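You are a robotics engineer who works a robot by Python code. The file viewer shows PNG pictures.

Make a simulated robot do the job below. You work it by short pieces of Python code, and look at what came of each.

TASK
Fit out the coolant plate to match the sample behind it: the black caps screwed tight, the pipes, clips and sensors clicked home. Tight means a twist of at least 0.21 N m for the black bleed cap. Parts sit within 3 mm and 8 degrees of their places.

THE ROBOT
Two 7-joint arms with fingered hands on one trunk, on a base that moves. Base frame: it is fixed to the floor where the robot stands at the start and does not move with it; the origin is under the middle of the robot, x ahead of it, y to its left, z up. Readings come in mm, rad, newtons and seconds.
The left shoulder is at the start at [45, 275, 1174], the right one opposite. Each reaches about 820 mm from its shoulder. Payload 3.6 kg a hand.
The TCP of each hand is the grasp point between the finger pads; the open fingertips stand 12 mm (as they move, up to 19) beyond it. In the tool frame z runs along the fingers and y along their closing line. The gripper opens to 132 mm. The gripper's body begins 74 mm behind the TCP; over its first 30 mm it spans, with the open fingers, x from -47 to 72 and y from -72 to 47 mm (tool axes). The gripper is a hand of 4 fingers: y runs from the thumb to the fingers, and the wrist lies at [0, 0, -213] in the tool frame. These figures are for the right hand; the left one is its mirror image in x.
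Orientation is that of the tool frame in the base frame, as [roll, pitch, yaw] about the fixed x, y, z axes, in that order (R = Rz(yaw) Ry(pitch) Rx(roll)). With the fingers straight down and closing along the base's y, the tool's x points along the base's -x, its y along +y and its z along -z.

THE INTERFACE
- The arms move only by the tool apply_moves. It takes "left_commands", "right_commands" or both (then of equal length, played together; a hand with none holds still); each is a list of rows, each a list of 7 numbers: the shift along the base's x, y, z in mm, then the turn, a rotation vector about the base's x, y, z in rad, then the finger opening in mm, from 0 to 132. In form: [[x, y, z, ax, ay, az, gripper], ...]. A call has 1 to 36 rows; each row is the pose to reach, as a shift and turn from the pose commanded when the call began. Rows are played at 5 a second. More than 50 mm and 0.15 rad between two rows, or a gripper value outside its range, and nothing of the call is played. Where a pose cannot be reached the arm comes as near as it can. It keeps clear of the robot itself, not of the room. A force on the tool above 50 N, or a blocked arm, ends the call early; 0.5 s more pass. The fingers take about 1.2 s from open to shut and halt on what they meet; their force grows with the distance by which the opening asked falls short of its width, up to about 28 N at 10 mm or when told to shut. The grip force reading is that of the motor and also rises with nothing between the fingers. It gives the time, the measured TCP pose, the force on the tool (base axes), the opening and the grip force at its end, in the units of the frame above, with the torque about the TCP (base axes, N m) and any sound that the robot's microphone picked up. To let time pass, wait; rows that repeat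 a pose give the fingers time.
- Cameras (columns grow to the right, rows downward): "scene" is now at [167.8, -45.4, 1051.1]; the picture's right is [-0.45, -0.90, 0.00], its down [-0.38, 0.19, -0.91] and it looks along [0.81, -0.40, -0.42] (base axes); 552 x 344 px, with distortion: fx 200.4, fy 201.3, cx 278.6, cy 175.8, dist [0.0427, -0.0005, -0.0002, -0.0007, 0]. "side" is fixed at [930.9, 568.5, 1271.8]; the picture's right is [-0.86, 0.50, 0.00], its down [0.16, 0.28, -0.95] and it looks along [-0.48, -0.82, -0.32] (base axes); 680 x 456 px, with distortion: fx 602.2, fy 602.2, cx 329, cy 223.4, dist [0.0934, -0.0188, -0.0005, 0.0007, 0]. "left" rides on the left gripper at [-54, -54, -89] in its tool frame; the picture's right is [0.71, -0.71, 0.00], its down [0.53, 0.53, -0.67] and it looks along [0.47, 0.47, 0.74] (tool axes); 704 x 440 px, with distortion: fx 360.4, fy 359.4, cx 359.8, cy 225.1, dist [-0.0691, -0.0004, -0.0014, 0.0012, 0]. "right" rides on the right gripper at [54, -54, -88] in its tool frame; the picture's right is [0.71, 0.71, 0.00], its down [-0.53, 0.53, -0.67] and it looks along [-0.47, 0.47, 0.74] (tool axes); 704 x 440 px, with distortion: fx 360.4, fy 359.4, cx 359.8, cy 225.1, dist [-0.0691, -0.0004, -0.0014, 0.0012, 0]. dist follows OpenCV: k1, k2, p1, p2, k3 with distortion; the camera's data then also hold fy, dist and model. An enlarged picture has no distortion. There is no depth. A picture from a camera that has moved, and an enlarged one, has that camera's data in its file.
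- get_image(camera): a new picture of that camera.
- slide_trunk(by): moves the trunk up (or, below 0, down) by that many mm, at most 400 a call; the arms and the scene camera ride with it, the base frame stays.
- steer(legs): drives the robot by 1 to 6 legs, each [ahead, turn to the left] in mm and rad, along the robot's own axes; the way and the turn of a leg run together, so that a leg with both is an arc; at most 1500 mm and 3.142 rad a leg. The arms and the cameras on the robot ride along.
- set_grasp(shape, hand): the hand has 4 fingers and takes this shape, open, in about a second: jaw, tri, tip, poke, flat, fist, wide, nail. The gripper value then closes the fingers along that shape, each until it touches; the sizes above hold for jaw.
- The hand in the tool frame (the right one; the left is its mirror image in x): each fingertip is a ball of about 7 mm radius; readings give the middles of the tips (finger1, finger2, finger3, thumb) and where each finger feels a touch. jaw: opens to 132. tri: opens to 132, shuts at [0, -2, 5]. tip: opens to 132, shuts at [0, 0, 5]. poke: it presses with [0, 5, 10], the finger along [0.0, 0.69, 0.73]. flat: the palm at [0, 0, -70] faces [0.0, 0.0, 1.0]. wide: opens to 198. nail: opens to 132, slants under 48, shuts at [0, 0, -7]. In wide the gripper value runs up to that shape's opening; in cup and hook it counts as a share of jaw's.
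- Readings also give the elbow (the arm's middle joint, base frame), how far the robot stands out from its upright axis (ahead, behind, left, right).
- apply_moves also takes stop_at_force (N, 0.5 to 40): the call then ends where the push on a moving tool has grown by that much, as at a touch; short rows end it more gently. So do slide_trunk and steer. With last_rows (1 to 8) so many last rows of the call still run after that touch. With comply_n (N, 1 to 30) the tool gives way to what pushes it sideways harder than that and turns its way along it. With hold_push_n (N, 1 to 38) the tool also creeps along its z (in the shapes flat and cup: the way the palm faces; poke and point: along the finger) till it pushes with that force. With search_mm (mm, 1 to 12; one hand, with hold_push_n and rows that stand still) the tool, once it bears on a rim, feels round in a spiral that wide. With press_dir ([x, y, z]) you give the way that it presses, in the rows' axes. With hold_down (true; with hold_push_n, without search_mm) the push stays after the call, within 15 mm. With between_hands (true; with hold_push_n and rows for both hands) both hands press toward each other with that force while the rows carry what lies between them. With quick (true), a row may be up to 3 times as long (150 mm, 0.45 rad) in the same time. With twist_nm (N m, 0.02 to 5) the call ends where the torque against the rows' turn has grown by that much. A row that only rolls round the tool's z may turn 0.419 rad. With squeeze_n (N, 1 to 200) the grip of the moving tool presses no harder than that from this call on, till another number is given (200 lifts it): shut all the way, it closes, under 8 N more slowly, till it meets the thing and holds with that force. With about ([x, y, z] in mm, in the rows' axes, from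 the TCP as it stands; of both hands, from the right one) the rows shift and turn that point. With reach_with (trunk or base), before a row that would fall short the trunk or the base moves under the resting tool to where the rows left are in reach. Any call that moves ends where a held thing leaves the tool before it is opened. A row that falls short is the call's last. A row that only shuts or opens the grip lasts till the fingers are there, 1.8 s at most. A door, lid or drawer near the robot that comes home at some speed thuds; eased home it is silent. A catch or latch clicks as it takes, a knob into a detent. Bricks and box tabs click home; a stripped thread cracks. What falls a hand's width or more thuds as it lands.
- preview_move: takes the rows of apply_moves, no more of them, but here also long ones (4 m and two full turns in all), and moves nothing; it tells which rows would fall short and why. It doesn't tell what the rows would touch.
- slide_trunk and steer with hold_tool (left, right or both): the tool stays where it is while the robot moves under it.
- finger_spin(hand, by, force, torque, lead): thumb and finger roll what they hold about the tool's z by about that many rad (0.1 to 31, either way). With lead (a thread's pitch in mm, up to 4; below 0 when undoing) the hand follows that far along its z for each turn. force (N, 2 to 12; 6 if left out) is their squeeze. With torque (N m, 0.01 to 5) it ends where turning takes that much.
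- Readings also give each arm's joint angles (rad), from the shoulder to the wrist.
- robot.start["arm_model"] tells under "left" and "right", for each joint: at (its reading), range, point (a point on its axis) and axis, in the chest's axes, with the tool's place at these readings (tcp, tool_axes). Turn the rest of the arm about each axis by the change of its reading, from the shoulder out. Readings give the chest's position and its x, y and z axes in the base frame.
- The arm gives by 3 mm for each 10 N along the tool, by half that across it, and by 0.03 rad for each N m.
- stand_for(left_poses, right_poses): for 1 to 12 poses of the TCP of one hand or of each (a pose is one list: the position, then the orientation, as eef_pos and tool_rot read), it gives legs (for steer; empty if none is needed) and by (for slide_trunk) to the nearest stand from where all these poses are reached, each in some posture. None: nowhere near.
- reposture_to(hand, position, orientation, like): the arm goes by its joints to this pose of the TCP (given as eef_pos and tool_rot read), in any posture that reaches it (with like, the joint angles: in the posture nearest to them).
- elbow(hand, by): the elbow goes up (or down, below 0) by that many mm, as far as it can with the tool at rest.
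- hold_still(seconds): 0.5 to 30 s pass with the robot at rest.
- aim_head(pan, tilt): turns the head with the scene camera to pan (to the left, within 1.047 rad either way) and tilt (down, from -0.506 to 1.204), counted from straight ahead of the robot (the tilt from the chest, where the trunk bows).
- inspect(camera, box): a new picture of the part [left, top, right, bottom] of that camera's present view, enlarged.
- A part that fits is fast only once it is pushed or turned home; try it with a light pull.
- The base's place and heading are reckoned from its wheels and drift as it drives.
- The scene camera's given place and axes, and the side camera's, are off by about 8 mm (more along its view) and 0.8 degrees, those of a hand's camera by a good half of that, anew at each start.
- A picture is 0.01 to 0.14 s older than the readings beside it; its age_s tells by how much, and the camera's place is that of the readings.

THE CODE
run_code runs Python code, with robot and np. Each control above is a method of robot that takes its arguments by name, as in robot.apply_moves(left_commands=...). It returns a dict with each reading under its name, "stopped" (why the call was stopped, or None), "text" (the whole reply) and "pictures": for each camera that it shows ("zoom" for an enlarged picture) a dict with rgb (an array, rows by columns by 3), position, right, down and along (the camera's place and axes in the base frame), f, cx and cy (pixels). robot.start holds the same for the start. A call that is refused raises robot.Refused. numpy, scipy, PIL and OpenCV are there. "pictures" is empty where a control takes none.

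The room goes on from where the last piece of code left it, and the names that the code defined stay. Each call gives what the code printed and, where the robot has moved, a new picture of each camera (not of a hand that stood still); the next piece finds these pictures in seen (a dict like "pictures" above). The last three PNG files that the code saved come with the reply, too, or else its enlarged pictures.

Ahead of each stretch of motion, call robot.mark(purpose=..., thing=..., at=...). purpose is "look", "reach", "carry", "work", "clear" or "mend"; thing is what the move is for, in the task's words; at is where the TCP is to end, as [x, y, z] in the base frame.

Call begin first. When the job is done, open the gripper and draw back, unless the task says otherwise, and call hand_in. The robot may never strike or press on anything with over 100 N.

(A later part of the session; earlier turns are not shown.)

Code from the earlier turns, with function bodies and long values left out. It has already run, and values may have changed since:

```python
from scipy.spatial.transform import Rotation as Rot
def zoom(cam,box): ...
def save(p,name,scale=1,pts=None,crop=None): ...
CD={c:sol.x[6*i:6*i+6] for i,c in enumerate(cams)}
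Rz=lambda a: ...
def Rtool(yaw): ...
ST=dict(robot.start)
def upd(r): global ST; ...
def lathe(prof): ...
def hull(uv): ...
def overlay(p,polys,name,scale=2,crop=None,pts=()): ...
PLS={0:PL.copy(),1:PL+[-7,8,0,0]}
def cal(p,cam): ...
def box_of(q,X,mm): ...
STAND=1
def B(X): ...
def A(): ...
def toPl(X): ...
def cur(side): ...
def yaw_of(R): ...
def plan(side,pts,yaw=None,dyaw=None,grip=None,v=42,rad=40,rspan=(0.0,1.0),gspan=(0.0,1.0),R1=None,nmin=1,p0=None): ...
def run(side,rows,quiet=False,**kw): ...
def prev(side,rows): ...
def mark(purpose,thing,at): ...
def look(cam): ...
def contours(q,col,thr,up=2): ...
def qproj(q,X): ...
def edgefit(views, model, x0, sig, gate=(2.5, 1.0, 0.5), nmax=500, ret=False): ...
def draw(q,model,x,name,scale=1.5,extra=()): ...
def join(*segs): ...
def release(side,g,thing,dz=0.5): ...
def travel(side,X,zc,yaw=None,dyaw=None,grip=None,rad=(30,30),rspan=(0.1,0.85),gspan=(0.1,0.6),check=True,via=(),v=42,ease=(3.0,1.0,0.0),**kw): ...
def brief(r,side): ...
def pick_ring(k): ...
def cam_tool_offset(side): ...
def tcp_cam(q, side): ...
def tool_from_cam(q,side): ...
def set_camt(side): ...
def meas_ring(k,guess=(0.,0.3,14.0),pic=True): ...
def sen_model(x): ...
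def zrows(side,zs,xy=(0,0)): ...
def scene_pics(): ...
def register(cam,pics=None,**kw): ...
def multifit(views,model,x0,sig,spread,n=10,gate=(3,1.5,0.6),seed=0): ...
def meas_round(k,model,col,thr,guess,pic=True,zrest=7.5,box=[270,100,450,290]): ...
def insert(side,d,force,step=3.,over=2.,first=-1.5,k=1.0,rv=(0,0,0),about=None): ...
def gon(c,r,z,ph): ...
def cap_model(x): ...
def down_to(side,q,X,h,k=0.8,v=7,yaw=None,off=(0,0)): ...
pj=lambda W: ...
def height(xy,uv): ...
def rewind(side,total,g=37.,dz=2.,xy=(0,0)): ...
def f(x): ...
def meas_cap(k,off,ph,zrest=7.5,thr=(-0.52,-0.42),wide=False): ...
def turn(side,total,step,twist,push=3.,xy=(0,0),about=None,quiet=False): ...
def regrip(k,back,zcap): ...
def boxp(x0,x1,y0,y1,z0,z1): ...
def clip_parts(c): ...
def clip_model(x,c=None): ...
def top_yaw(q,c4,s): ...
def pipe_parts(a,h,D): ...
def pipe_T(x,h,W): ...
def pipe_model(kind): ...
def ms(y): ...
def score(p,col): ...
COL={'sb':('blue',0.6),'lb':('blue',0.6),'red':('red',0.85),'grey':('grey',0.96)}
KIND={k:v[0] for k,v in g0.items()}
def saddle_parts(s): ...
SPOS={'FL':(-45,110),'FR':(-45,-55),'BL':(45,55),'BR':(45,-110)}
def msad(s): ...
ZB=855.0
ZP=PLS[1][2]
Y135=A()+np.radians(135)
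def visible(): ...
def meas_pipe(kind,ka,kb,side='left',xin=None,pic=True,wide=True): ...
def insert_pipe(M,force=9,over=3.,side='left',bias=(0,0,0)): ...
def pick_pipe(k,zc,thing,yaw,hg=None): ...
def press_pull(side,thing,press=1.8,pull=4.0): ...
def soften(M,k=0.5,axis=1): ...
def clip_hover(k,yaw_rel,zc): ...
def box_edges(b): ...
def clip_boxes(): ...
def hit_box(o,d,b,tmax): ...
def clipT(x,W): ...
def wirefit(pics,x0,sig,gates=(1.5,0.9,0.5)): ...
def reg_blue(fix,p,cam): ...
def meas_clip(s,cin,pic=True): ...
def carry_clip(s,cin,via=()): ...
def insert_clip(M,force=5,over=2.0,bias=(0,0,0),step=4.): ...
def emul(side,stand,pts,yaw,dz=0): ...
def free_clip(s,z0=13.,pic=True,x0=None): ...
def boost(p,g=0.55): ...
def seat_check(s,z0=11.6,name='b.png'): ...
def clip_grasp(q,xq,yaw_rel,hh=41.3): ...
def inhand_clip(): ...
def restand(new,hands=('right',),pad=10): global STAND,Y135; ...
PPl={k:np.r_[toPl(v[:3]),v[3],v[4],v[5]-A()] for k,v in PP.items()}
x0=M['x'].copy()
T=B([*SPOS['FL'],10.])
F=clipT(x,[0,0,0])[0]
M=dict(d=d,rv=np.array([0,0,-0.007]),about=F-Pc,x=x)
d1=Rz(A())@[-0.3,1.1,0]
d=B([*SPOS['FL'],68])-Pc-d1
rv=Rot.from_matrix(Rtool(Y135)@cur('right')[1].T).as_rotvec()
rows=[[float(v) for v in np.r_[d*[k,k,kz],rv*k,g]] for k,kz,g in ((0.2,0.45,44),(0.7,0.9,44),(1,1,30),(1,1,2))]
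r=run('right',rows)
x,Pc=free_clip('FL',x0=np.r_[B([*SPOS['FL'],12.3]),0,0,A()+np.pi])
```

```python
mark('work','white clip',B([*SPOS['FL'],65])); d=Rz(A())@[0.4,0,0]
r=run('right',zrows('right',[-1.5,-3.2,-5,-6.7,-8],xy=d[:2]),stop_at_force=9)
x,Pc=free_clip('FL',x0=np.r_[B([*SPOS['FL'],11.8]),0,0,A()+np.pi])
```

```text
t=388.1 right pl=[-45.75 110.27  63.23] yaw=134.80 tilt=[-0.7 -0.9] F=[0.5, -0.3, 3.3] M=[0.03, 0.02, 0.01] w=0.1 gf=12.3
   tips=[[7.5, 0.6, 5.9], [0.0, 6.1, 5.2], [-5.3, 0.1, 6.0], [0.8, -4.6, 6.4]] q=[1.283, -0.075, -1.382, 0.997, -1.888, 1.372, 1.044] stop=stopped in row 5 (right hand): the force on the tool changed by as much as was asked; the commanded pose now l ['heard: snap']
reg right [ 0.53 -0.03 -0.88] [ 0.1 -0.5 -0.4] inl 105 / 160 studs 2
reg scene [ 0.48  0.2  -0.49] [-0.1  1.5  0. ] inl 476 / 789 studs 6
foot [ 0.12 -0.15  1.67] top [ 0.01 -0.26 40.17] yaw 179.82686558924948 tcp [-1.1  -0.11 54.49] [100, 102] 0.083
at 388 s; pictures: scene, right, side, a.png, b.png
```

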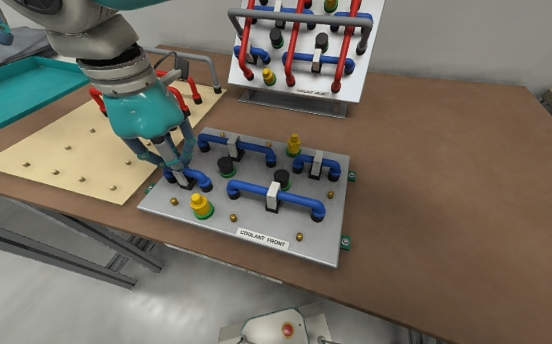

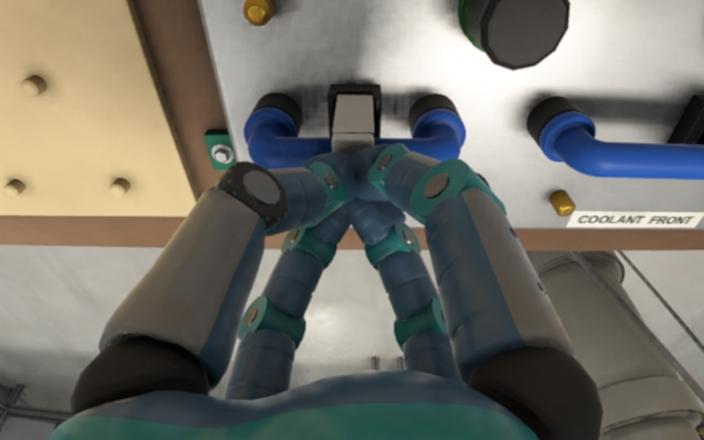

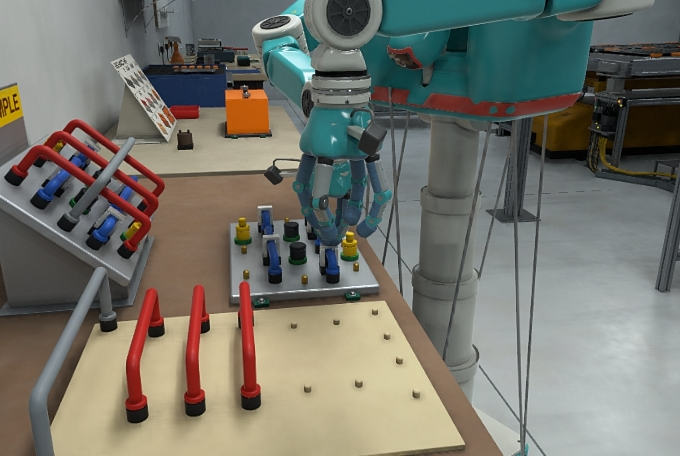

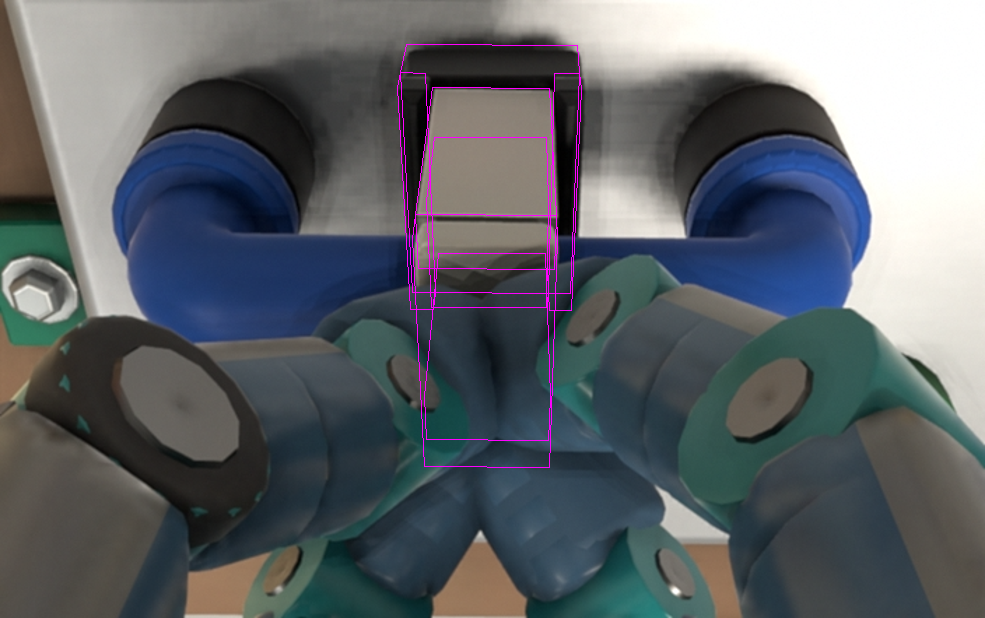

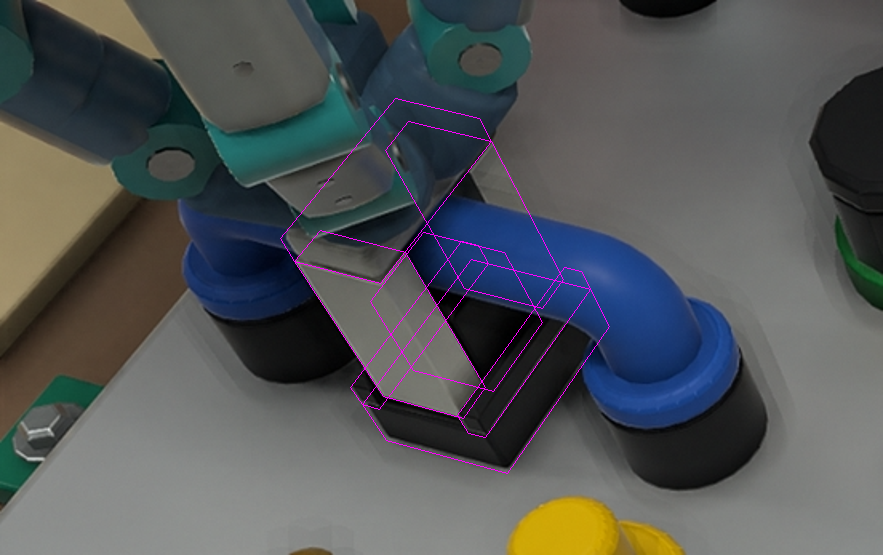

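```python
Xp=B([100,-215,150]); mark('clear','white clip',Xp)
P,R=cur('right'); rows=plan('right',[np.r_[P[:2],ZP+130],B([30,-60,150]),Xp],yaw=A()+np.radians(140),grip=60,rad=[40,80],gspan=(0.15,0.7),rspan=(0.2,0.9))
if prev('right',rows): r=run('right',rows)
seat_check('FL',z0=11.8); seat_check('FR',name=None); seat_check('BR',name=None)
rx,ry,rh=ST['robot x, y, heading']
tests=(('Gpick',[(282,367,175),(282,367,78)],135),('Gplace',[(0,0,178),(0,0,88)],135),('r1',[(0,110,135),(0,110,66)],45),('r3',[(0,-110,135),(0,-110,66)],45),('rA',[(95,340,135),(95,340,56)],135))
for c in (0,71):
  for dz in (0,-50):
    for hd in (-10,-14,-18,-22):
        ctr=np.array([-351.1,-175.6])+c*np.array([np.cos(np.radians(28.9)),np.sin(np.radians(28.9))]); st=ctr-c*np.array([np.cos(np.radians(hd)),np.sin(np.radians(hd))])
        out=[]
        for nm,pts,yw in tests:
            t,q_=emul('left',(st[0],st[1],hd),pts,yw,dz); out.append(nm+(':ok' if 'every row' in t else ':NO')+f'({q_[3]:.2f})')
        print(c,dz,hd,np.round(st),out)
```

```text
13 rows: every row is in reach
t=391.0 right pl=[ 100.02 -216.83  148.43] yaw=139.61 tilt=[1.5 1.5] F=[0.3, -0.5, 0.5] M=[-0.02, 0.01, -0.02] w=61.3 gf=0.0
   tips=[[36.3, 0.0, 4.8], [-0.3, 37.1, 5.0], [-37.0, 0.4, 4.5], [-0.5, -37.1, 5.2]] q=[1.073, 1.124, -1.25, 2.1, -1.778, 1.405, 0.836] stop=None []
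reg scene [ 0.36  0.07 -0.6 ] [0.3 1.2 0.2] inl 518 / 868 studs 7
FL foot [ 0.1  -0.07  1.32] 0.094
reg scene [ 0.37  0.08 -0.56] [0.3 1.3 0.1] inl 517 / 867 studs 7
FR foot [ 0.13 -0.26  1.41] 0.077
reg scene [ 0.38  0.07 -0.58] [0.4 1.3 0.1] inl 516 / 868 studs 7
BR foot [-0.08 -0.21  1.45] 0.114
0 0 -10 [-351. -176.] ['Gpick:NO(0.19)', 'Gplace:ok(2.21)', 'r1:ok(2.23)', 'r3:ok(1.98)', 'rA:ok(1.54)']
0 0 -14 [-351. -176.] ['Gpick:NO(0.19)', 'Gplace:ok(2.28)', 'r1:ok(2.29)', 'r3:ok(2.05)', 'rA:ok(1.60)']
0 0 -18 [-351. -176.] ['Gpick:ok(0.19)', 'Gplace:ok(2.34)', 'r1:ok(2.34)', 'r3:ok(2.12)', 'rA:ok(1.64)']
0 0 -22 [-351. -176.] ['Gpick:ok(0.50)', 'Gplace:NO(2.41)', 'r1:ok(2.39)', 'r3:ok(2.19)', 'rA:ok(1.68)']
0 -50 -10 [-351. -176.] ['Gpick:NO(0.19)', 'Gplace:ok(2.29)', 'r1:ok(2.32)', 'r3:ok(2.07)', 'rA:ok(1.63)']
0 -50 -14 [-351. -176.] ['Gpick:ok(0.19)', 'Gplace:ok(2.36)', 'r1:ok(2.39)', 'r3:ok(2.14)', 'rA:ok(1.68)']
0 -50 -18 [-351. -176.] ['Gpick:ok(0.52)', 'Gplace:ok(2.43)', 'r1:ok(2.44)', 'r3:ok(2.21)', 'rA:ok(1.73)']
0 -50 -22 [-351. -176.] ['Gpick:ok(0.69)', 'Gplace:NO(2.50)', 'r1:NO(2.50)', 'r3:ok(2.28)', 'rA:ok(1.77)']
71 0 -10 [-359. -129.] ['Gpick:NO(0.19)', 'Gplace:ok(2.12)', 'r1:ok(2.20)', 'r3:ok(1.84)', 'rA:ok(1.62)']
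71 0 -14 [-358. -124.] ['Gpick:ok(0.26)', 'Gplace:ok(2.18)', 'r1:ok(2.26)', 'r3:ok(1.90)', 'rA:ok(1.70)']
71 0 -18 [-356. -119.] ['Gpick:ok(0.66)', 'Gplace:ok(2.25)', 'r1:ok(2.33)', 'r3:ok(1.96)', 'rA:ok(1.77)']
71 0 -22 [-355. -115.] ['Gpick:ok(0.84)', 'Gplace:ok(2.31)', 'r1:ok(2.39)', 'r3:ok(2.02)', 'rA:ok(1.83)']
71 -50 -10 [-359. -129.] ['Gpick:NO(0.19)', 'Gplace:ok(2.20)', 'r1:ok(2.29)', 'r3:ok(1.92)', 'rA:ok(1.71)']
71 -50 -14 [-358. -124.] ['Gpick:ok(0.59)', 'Gplace:ok(2.27)', 'r1:ok(2.36)', 'r3:ok(1.99)', 'rA:ok(1.79)']
71 -50 -18 [-356. -119.] ['Gpick:ok(0.81)', 'Gplace:ok(2.33)', 'r1:ok(2.43)', 'r3:ok(2.05)', 'rA:ok(1.85)']
71 -50 -22 [-355. -115.] ['Gpick:ok(0.96)', 'Gplace:ok(2.40)', 'r1:NO(2.49)', 'r3:ok(2.11)', 'rA:ok(1.91)']
at 391 s; pictures: scene, right, side, b.png
```

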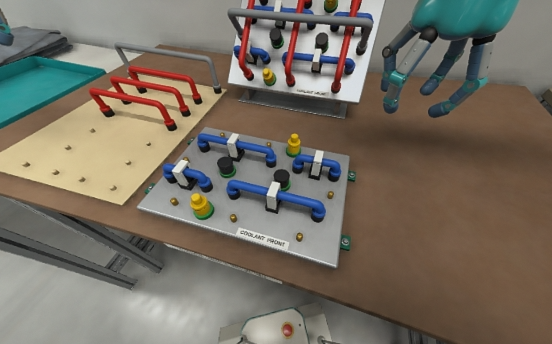

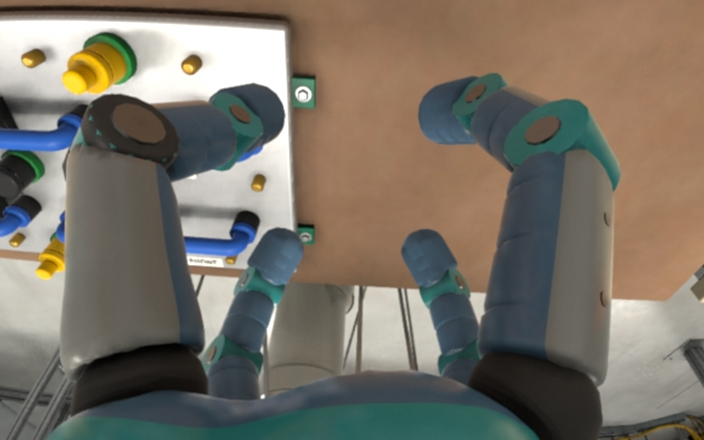

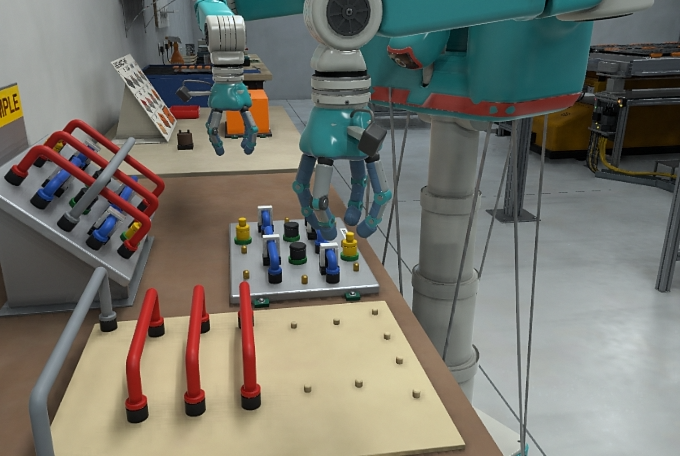

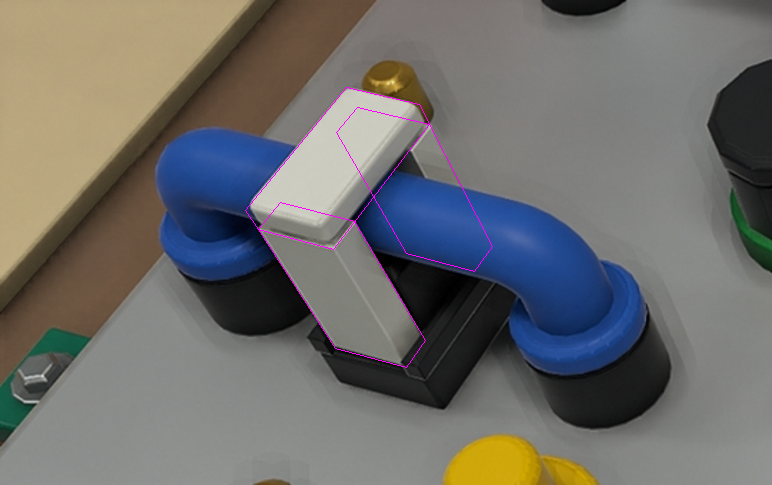

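```python
Pl=toPl(cur('left')[0]); yl=np.degrees(yaw_of(cur('left')[1])-A())%360; oks=[]
for st in ((-358,-145,5),(-356,-119,-18),(-351,-176,-18)):
    t,q_=emul('left',st,[tuple(Pl)],yl); print(st,t,np.round(q_,2)); oks.append('every row' in t)
if all(oks):
    mark('reach','red pipe',cur('left')[0])
    r=upd(robot.steer(legs=[[0,-0.82]],hold_tool='left')); print(r['stopped'],r['robot x, y, heading']); brief(r,'left'); brief(r,'right')
    rx,ry,rh=ST['robot x, y, heading']; print(toPl([rx,ry,0]),np.degrees(rh-A()))
    if r['stopped'] is None:
        mark('look','coolant plate',cur('left')[0]); r=upd(robot.aim_head(pan=0.72,tilt=0.9))
```

```text
(-358, -145, 5) every row is in reach [ 1.09  1.63 -1.39  1.78 -1.45  1.2   1.22]
(-356, -119, -18) every row is in reach [ 1.03  2.28 -1.76  2.12 -1.38  0.85  1.19]
(-351, -176, -18) every row is in reach [ 1.04  2.3  -1.84  1.95 -1.24  0.84  0.93]
None [93.6, -335.4, -0.71]
t=398.5 left pl=[  2.17 384.71 188.13] yaw=142.02 tilt=[6.5 0.9] F=[-0.4, -1.3, 0.1] M=[0.0, 0.0, -0.02] w=38.7 gf=0.0
   tips=[[-26.4, 0.6, 5.5], [-0.3, 25.6, 5.1], [26.6, 0.6, 5.4], [-0.5, -26.4, 5.2]] q=[0.668, 2.323, -1.553, 2.121, -1.216, 0.7, 1.047] stop=None []
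t=398.5 right pl=[ -89.85 -540.88  147.93] yaw=91.08 tilt=[ 0.1 -2.8] F=[-0.1, 0.2, 0.2] M=[0.0, 0.0, 0.0] w=61.1 gf=0.0
   tips=[[36.3, 0.0, 4.8], [-0.3, 37.1, 5.0], [-37.0, 0.4, 4.5], [-0.5, -37.1, 5.2]] q=[1.026, 1.239, -1.23, 2.101, -1.761, 1.363, 0.724] stop=None []
[-340.58 -134.73 -865.87] -19.701690485619746
at 400 s; pictures: scene, right, left, side
```

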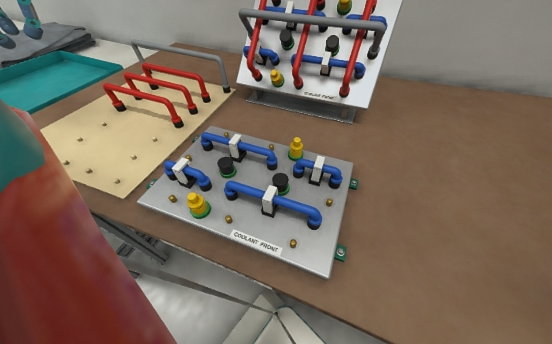

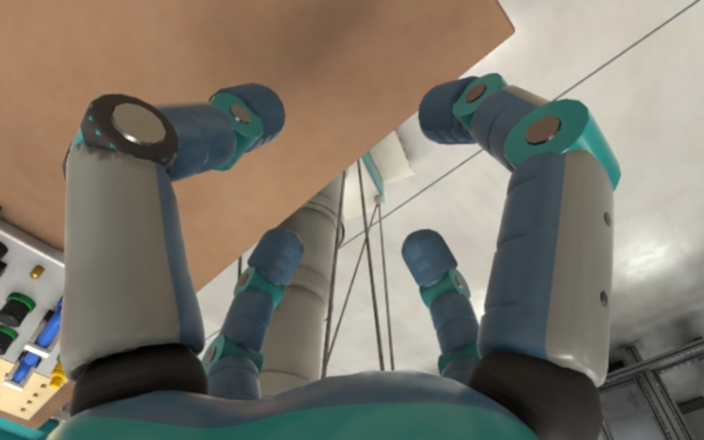

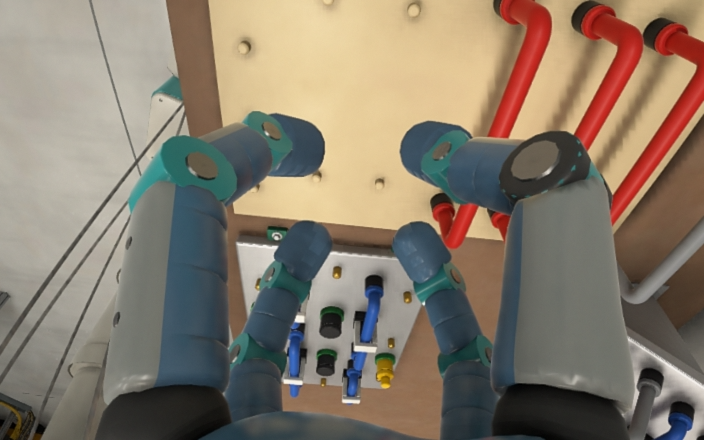

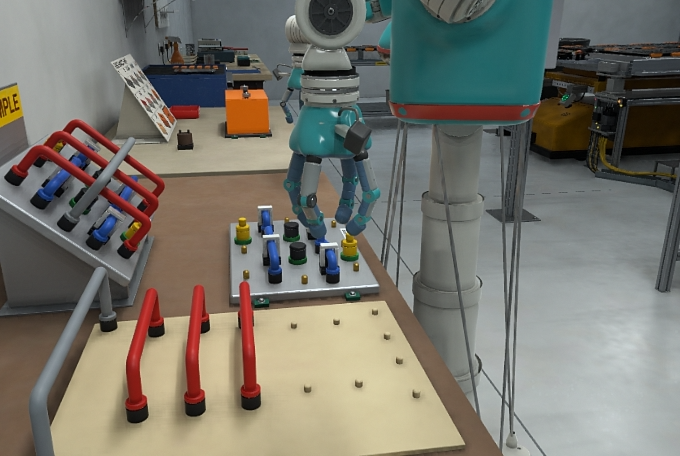

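```python
old=restand(3,hands=('left',),pad=14)
rx,ry,rh=ST['robot x, y, heading']; s0=toPl([rx,ry,0]); h0=np.degrees(rh-A()); print(s0,h0,toPl(cur('left')[0]),ST['chest position'])
PP={k:np.r_[B(v[:3]),v[3],v[4],v[5]+A()] for k,v in PPl.items()}; ZP=PLS[STAND][2]; print(ZP,{k:np.round(v,2) for k,v in PPl.items() if k in('rA','rB','rC','G')})
for nm,pts,yw in tests:
    t,q_=emul('left',(s0[0],s0[1],h0),pts,yw,0); print(nm,t,np.round(q_,2))
```

```text
scene r1b [-0.    0.32]
scene r1f [-0.44 -0.33]
scene r2b [0.13 0.11]
scene r2f [-0.07 -0.08]
scene r3f [0.17 0.33]
scene gl [-0.46  0.1 ]
scene r1b [0.05 0.28]
scene r2b [0.11 0.03]
scene r2f [-0.03 -0.15]
scene r3f [0.21 0.25]
scene gr [ 0.53 -0.17]
left r1b [ 0.23 -0.1 ]
left r2b [ 0.21 -0.31]
left gl [ 0.29 -0.3 ]
plate [ 458.94 -334.6   866.93] -21.444729067254393 shift [-0.9  -3.07  1.06] -0.46641609858569183
[-339.6  -134.14 -866.93] -19.235274387034053 [ -0.98 387.79 186.57] [92.8, -333.9, 1307.2]
866.9277600052752 {'rA': array([ 95.23, 340.1 , -11.07,  -0.  ,   0.  ,   1.57]), 'rB': array([155.46, 340.02, -11.24,  -0.  ,   0.  ,   1.57]), 'rC': array([216.86, 341.8 , -12.33,   0.  ,   0.  ,   1.58]), 'G': array([282.23, 366.74, -10.44,  -0.  ,   0.  ,   1.57])}
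Gpick every row is in reach [ 0.82  1.27 -1.22  0.78 -1.33  1.17  0.73]
Gplace left hand would fall short: row 2, 3 (row 2: joint 2, 4 at its end (1 is at the shoulder); short by 197.0 mm and 0.07 rad; another posture of the arm  [ 0.63  1.01 -1.06  2.34 -2.13  1.58  2.48]
r1 every row is in reach [ 0.81  1.45 -1.51  2.39 -2.17  1.09  0.83]
r3 left hand would fall short: row 2, 3 (row 2: joint 2, 4 at its end (1 is at the shoulder); short by 311.0 mm and 1.03 rad; another posture of the arm  [ 1.04  0.71 -1.45  2.07 -2.06  1.41  1.15]
rA every row is in reach [ 0.8   1.77 -1.68  1.79 -1.48  0.65  1.27]
at 400 s; pictures: scene, side, 1027_zoom.png, 1028_zoom.png
```

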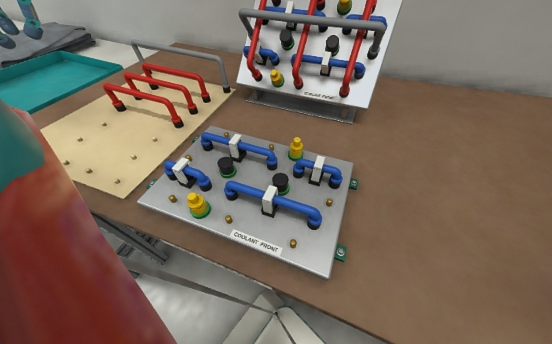

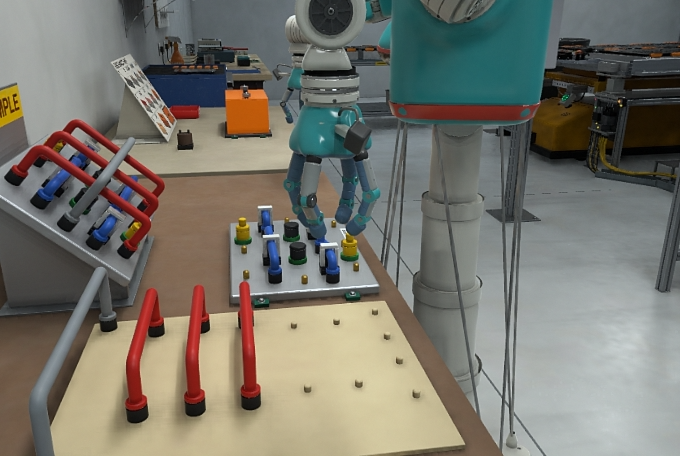

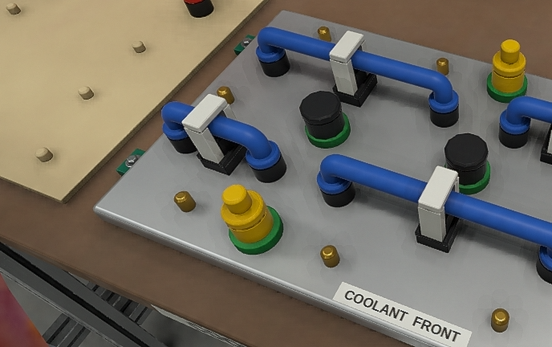

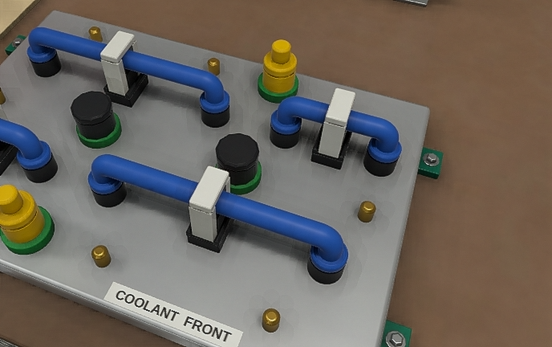

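```python
def pv(seq,side='left'):
    P,R=cur(side); y0=np.degrees(yaw_of(R)-A()); rows=[]
    for X,yw in seq:
        dy=np.radians((yw-y0+180)%360-180); rows.append([float(v) for v in np.r_[B(X)-P,0,0,dy,30]])
    return robot.preview_move(**{side+'_commands':rows})['text'].split('\n')[0][:200]
for Yt,X0 in ((-110,95),(0,155),(110,217)):
    print(Yt,pv([((X0,340,135),135),((X0,340,57),135),((X0,340,135),135),((min(X0,110),230,135),110),((40,Yt+70,135),60),((0,Yt,135),45),((0,Yt,66),45),((0,Yt,110),45),((100,250,110),110),((X0+60,340,110),135)]))
for zc in (178,190):
    print('G',pv([((282,367,110),135),((282,367,78),135),((282,367,zc),135),((150,330,zc),135),((70,130,zc),135),((0,0,zc),135),((0,0,88),135),((0,0,170),135),((60,250,200),135)]))
    print('G45',pv([((282,367,110),45),((282,367,78),45),((282,367,zc),45),((150,330,zc),45),((70,130,zc),45),((0,0,zc),45),((0,0,88),45),((0,0,170),45),((60,250,200),45)]))
```

```text
-110 every row is in reach
0 every row is in reach
110 every row is in reach
G every row is in reach
G45 every row is in reach
G every row is in reach
G45 every row is in reach
at 400 s; pictures: scene, side
```

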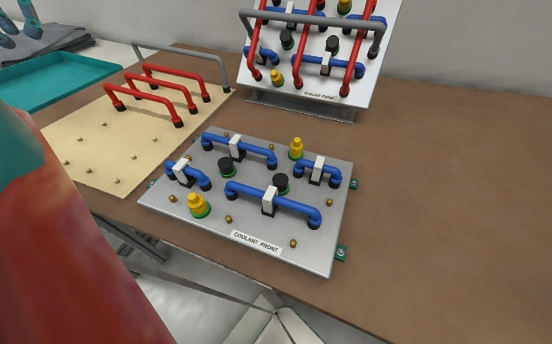

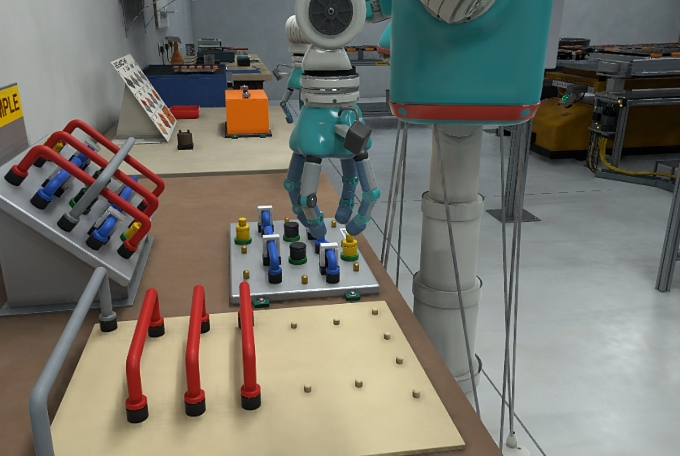

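```python
print(KIND,COL)
r=pick_pipe('rA',ZP+125,'red pipe',Y135)
```

```text
{'sA': 'sb', 'sB': 'sb', 'l1': 'lb', 'l2': 'lb', 'rA': 'red', 'rB': 'red', 'rC': 'red', 'G': 'grey'} {'sb': ('blue', 0.6), 'lb': ('blue', 0.6), 'red': ('red', 0.85), 'grey': ('grey', 0.96)}
t=402.0 left pl=[ 94.22 341.81  79.97] yaw=134.87 tilt=[ 2.7 -3.8] F=[-0.4, 0.5, 1.4] M=[0.0, 0.0, 0.02] w=38.7 gf=0.0
   tips=[[-26.4, 0.6, 5.5], [-0.6, 23.9, 4.0], [26.6, 0.6, 5.4], [-0.5, -26.4, 5.2]] q=[0.597, 1.836, -1.407, 1.848, -1.484, 0.726, 1.265] stop=None []
pipe seen [ 95.6 339.5 -11.7] model [ 95.23 340.1  -11.93] yaw 89.88 0.135
corr [  0.95  -0.2  -24.15]
t=405.1 left pl=[ 94.75 341.27  55.67] yaw=134.81 tilt=[-2.1 -2.7] F=[-0.1, -0.3, 0.6] M=[0.02, 0.04, -0.05] w=14.5 gf=0.1
   tips=[[-5.6, 0.1, 2.0], [0.2, 6.5, 1.8], [6.7, 0.3, 1.3], [-0.1, -9.5, 2.1]] q=[0.569, 1.775, -1.419, 1.798, -1.504, 0.682, 1.269] stop=None ['left_mean force: [-0.07, -0.07, 0.06]']
at 405 s; pictures: scene, left, side
```

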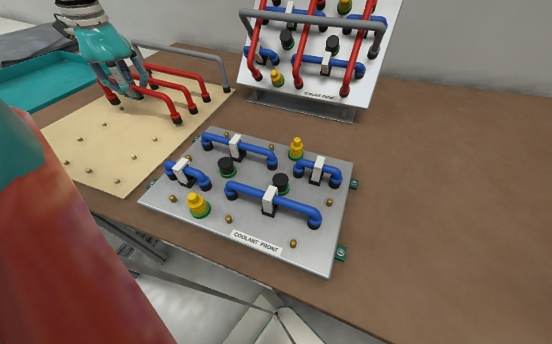

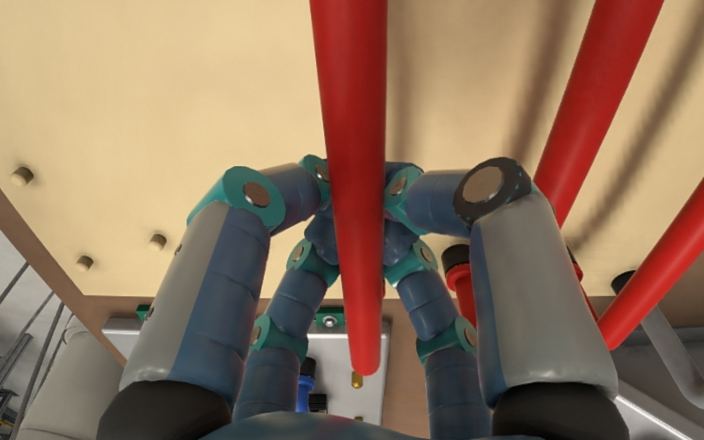

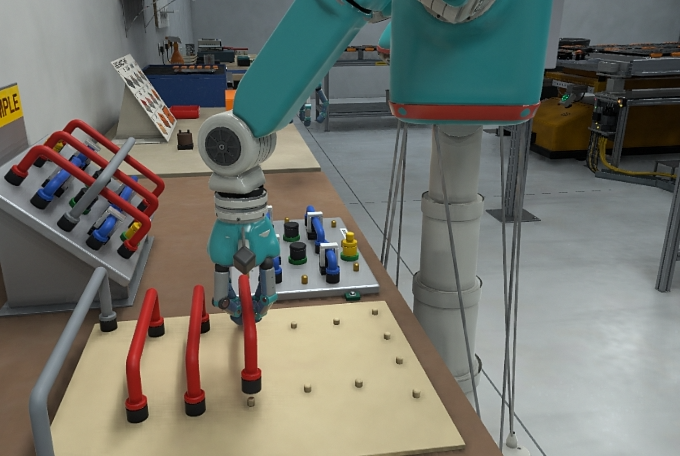

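```python
print(r['text'])
qs=cal(look('scene'),'scene'); ql=cal(look('left'),'left'); qd=cal(look('side'),'side') if 'side' in CD else None
print(CD.keys())
X0=PP['rA'].copy(); X0[2]=ZB
ends=[pipe_T(X0,64.2,[s*90,0,35])[0] for s in (-1,1)]
zs=[cal(zoom('scene',box_of(qs,e,60)),'scene') for e in ends]
z3=zoom('side',[205,270,295,420]); save(z3,'c.png',1.2)
x0=X0.copy(); x0[2]+=14
m=pipe_model('red'); vs=[(q_,contours(q_,'red',0.85)) for q_ in [ql]+zs]
x,info=multifit(vs,m,x0,[3,3,5,0.05,0.05,0.02],[2,2,4,0.02,0.02,0.01],n=6,gate=(5,2,0.8))
print(toPl(x[:3]),x[3:5],np.degrees(x[5]-A()),info); print([toPl(f_) for f_ in pipe_T(x,64.2,[[-90,0,0],[90,0,0]])],[toPl(f_) for f_ in pipe_T(X0,64.2,[[-90,0,0],[90,0,0]])])
draw(zs[0],m,x,'a.png',1.3); draw(zs[1],m,x,'b.png',1.3)
```

```text
t: 405.1
left_eef_pos: [671.9, -51.6, 922.6]
left_tool_rot: [-3.14, -0.003, -1.163]
left_contact_force: [-0.1, -0.3, 0.6]
left_mean force: [-0.07, -0.07, 0.06]
left_moment: [0.02, 0.04, -0.05]
left_width: 14.5
left_finger_force: 0.1
left_shape: jaw
left_fingertips: [[-5.6, 0.1, 2.0], [0.2, 6.5, 1.8], [6.7, 0.3, 1.3], [-0.1, -9.5, 2.1]]
left_joint angles: [0.569, 1.775, -1.419, 1.798, -1.504, 0.682, 1.269]
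left_elbow: [527.0, 69.3, 1354.5]
right_eef_pos: [182.4, -803.9, 1013.7]
right_tool_rot: [3.141, 0.0, -1.92]
right_contact_force: [-0.1, -0.5, -0.1]
right_mean force: [0.09, 0.09, 0.18]
right_moment: [-0.02, 0.0, -0.03]
right_width: 61.1
right_finger_force: 0.1
right_shape: jaw
right_fingertips: [[36.3, 0.0, 4.8], [-0.3, 37.1, 5.0], [-37.0, 0.4, 4.5], [-0.5, -37.1, 5.2]]
right_joint angles: [1.025, 1.237, -1.23, 2.1, -1.761, 1.365, 0.726]
right_elbow: [-90.6, -878.8, 1291.2]
left joints allow a turn about the tool's z of: [4.189, -1.745]
trunk travel left (down, up): [-585.0, 91.0]
robot x, y, heading: [93.7, -335.3, -0.71]
stands out: [473.0, 260.0, 692.0, 601.0]
chest position: [92.8, -333.7, 1307.2]
chest axes: [[0.757, -0.6534, -0.0027], [0.6534, 0.757, -0.0001], [0.0021, -0.0017, 1.0]]
head pan, tilt: [0.719, 0.901]
dict_keys(['scene', 'right', 'side', 'left'])
[ 94.25 338.14   2.31] [ 0.05 -0.03] 91.38285605079419 {'n': [500, 500, 500], 'mad': 0.098, 'sd': array([0.05, 0.09, 0.04, 0.  , 0.  , 0.  ]), 'score': np.float64(1064.6)}
[array([ 97.17, 252.12,  -2.87]), array([ 92.77, 431.75,   7.72])] [array([ 95.32, 249.97, -11.75]), array([ 95.1 , 429.97, -12.1 ])]
at 405 s; pictures: c.png, a.png, b.png
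```

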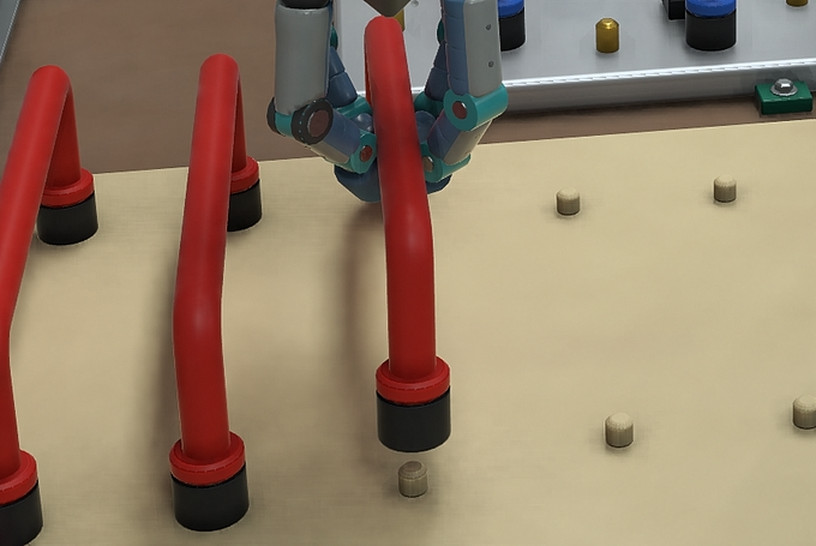

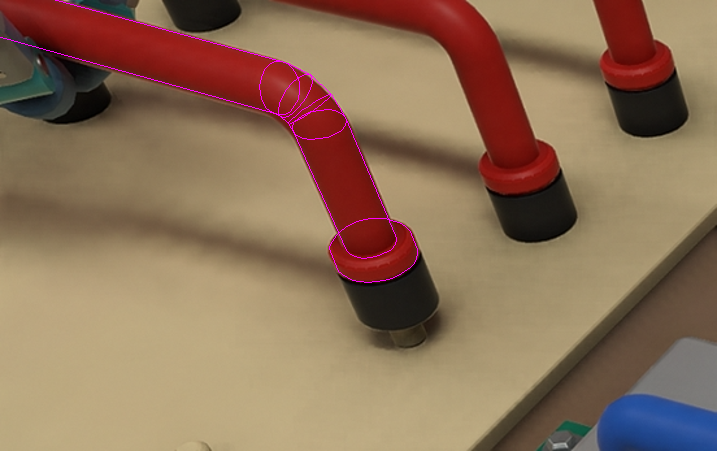

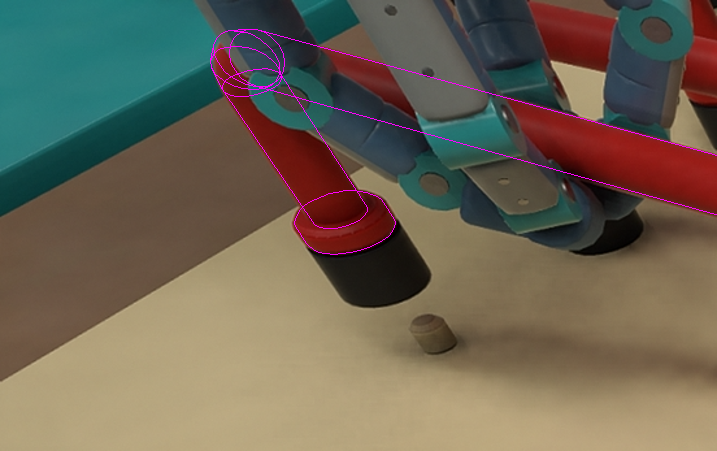

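```python
def cradle_fix(x,k=1.0):
    P,R=cur('left'); Cb=pipe_T(x,64.2,[0,0,64.2])[0]; F=pipe_T(x,64.2,[[-90,0,0],[90,0,0]]); F0=pipe_T(X0,64.2,[[-90,0,0],[90,0,0]]); F0[:,2]=ZB
    u=(F[1]-F[0])/180; u0=(F0[1]-F0[0])/180; rv=np.cross(u,u0); Rm=Rot.from_rotvec(rv).as_matrix()
    Fm=Cb+Rm@(F.mean(0)-Cb); d=F0.mean(0)-Fm; return d,rv,Cb-P
d,rv,ab=cradle_fix(x); print(Rz(-A())@d,Rz(-A())@rv,ab)
mark('mend','red pipe',cur('left')[0]+d)
rows=[[float(v) for v in np.r_[d[:2]*k,0,rv*k,0]] for k in (0.25,0.6,0.9,1)]
r=run('left',rows,about=[float(v) for v in ab])
def cradle_meas(x0,wide=False):
    qs=cal(look('scene'),'scene'); ql=cal(look('left'),'left')
    zs=[cal(zoom('scene',box_of(qs,e,60)),'scene') for e in ends]
    vs=[(q_,contours(q_,'red',0.85)) for q_ in [ql]+zs]
    x,info=multifit(vs,m,x0,[3,3,5,0.05,0.05,0.02],[1,1,2,0.02,0.02,0.01],n=4,gate=(5,2,0.8))
    F=pipe_T(x,64.2,[[-90,0,0],[90,0,0]]); F0=pipe_T(X0,64.2,[[-90,0,0],[90,0,0]]); F0[:,2]=ZB
    print('feet off pegs',[Rz(-A())@(a-b) for a,b in zip(F,F0)],'bar',toPl(pipe_T(x,64.2,[0,0,64.2])[0]),info['mad'])
    draw(zs[0],m,x,'a.png',1.3); draw(zs[1],m,x,'b.png',1.3); save(zoom('side',[205,270,295,420]),'c.png',1.2); return x
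x0=X0.copy(); x0[2]+=14; x=cradle_meas(x0)
# the neighbour pipe as a check of the cameras at this stand
qs=cal(look('scene'),'scene'); XB=PP['rB'].copy(); XB[2]=ZB; zsB=[cal(zoom('scene',box_of(qs,pipe_T(XB,64.2,[s*90,0,35])[0],60)),'scene') for s in (-1,1)]
xb,info=edgefit([(q_,contours(q_,'red',0.85)) for q_ in [cal(look('left'),'left')]+zsB],m,XB,[2,2,2,.003,.003,.01],gate=(3,1.5,0.6)); print('rB off',Rz(-A())@(xb[:3]-XB[:3]),np.degrees(xb[5]-XB[5]),info['mad'],info['n'])
```

```text
[  0.19   1.83 -14.24] [-0.06 -0.   -0.02] [-1.61 -2.73 10.83]
t=406.3 left pl=[ 95.65 341.73  53.37] yaw=133.96 tilt=[-57.1  20.2] F=[-0.4, -0.4, -0.8] M=[0.0, 0.02, 0.02] w=3.1 gf=14.4
   tips=[[-5.9, 0.1, 3.6], [-0.7, 6.2, 5.0], [6.2, 0.2, 3.8], [-0.2, -6.4, 4.9]] q=[0.552, 1.778, -1.414, 1.759, -1.361, 0.654, 1.114] stop=None ['left_touch: [[-15.9, -4.2, -9.9], -, -, -]']
feet off pegs [array([ 1.66, -5.09, 14.75]), array([-0.86, -5.12, 13.23])] bar [ 93.9  335.38  66.24] 0.116
rB off [ 0.56  0.03 -1.  ] -0.7850828616226655 0.131 [500, 500, 500]
at 406 s; pictures: scene, left, side, a.png, b.png, c.png
```

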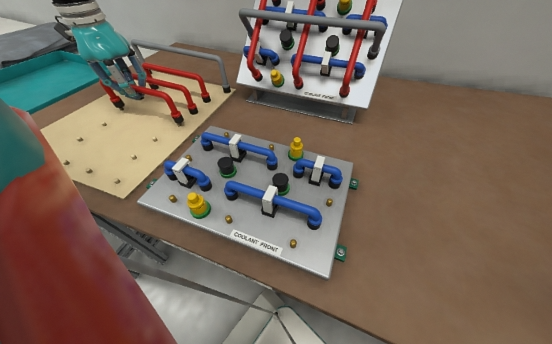

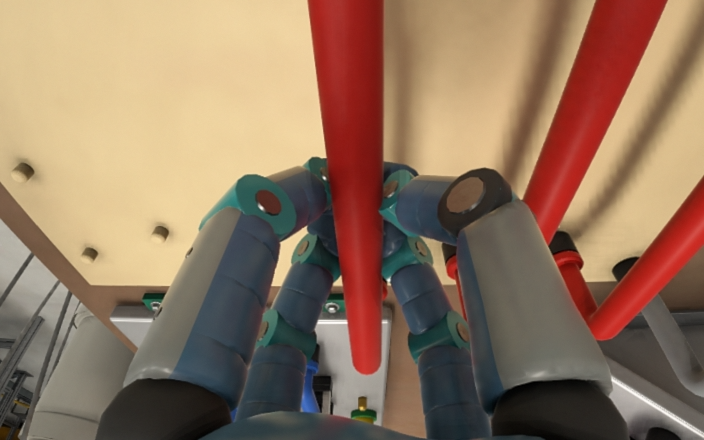

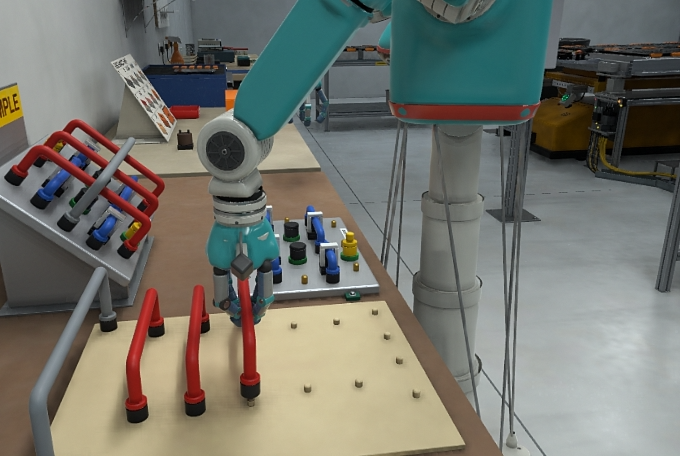

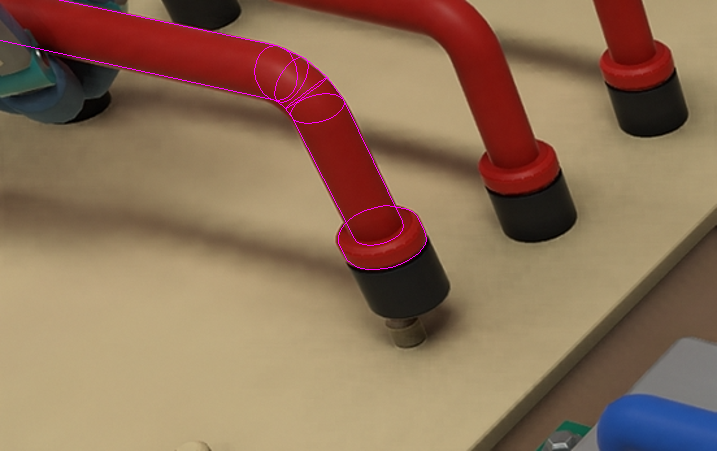

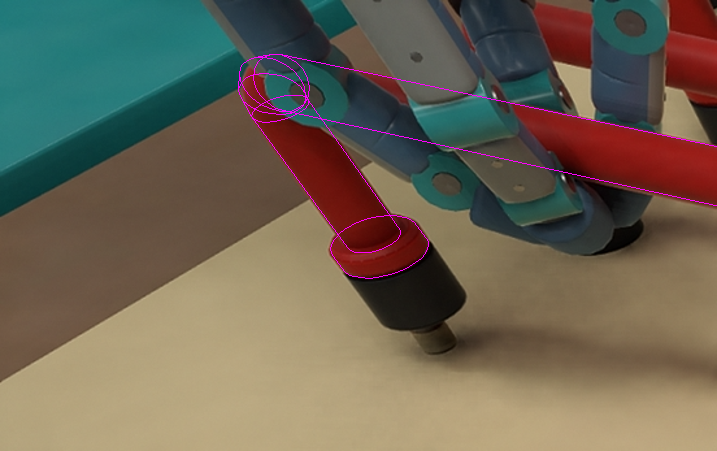

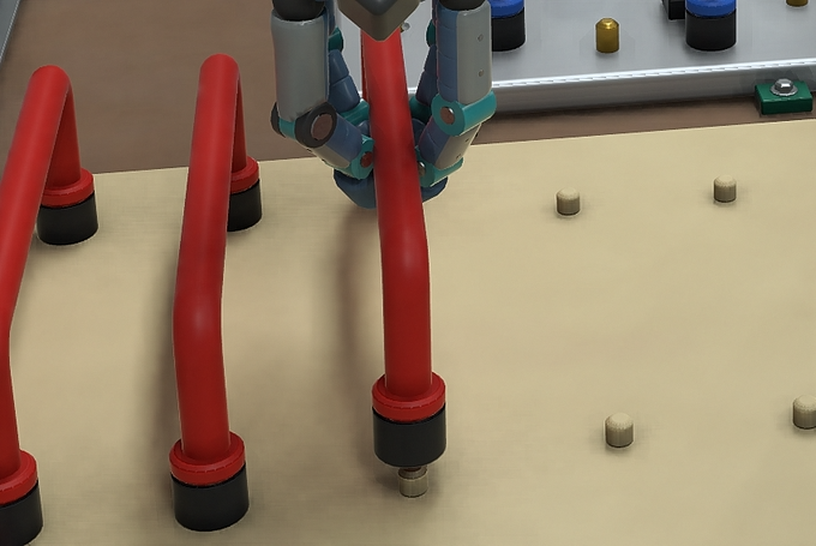

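```python
qs=cal(look('scene'),'scene'); F0=pipe_T(X0,64.2,[[-90,0,0],[90,0,0]]); F0[:,2]=ZB
peg=lathe([(4,0),(4,6),(2.8,8)]); Fp=pipe_T(x,64.2,[[-90,0,0],[90,0,0]])
ims=[]
for i,s_ in enumerate((-1,1)):
    qz=cal(zoom('scene',box_of(qs,F0[i]+[0,0,14],26)),'scene')
    sl=pipe_T(x,64.2,lathe([(10.35,0),(10.35,15.6)])+[s_*90,0,0])
    overlay(qz,[(hull(qproj(qz,peg+F0[i])),(255,0,255)),(hull(qproj(qz,sl)),(0,255,255))],'ab'[i]+'.png',1.5)
qd=cal(zoom('side',[232,365,272,412]),'side'); sl=pipe_T(x,64.2,lathe([(10.35,0),(10.35,15.6)])+[90,0,0])
overlay(qd,[(hull(qproj(qd,peg+F0[1])),(255,0,255)),(hull(qproj(qd,sl)),(0,255,255))],'c.png',1.2)
```

```text
at 406 s; pictures: a.png, b.png, c.png
```

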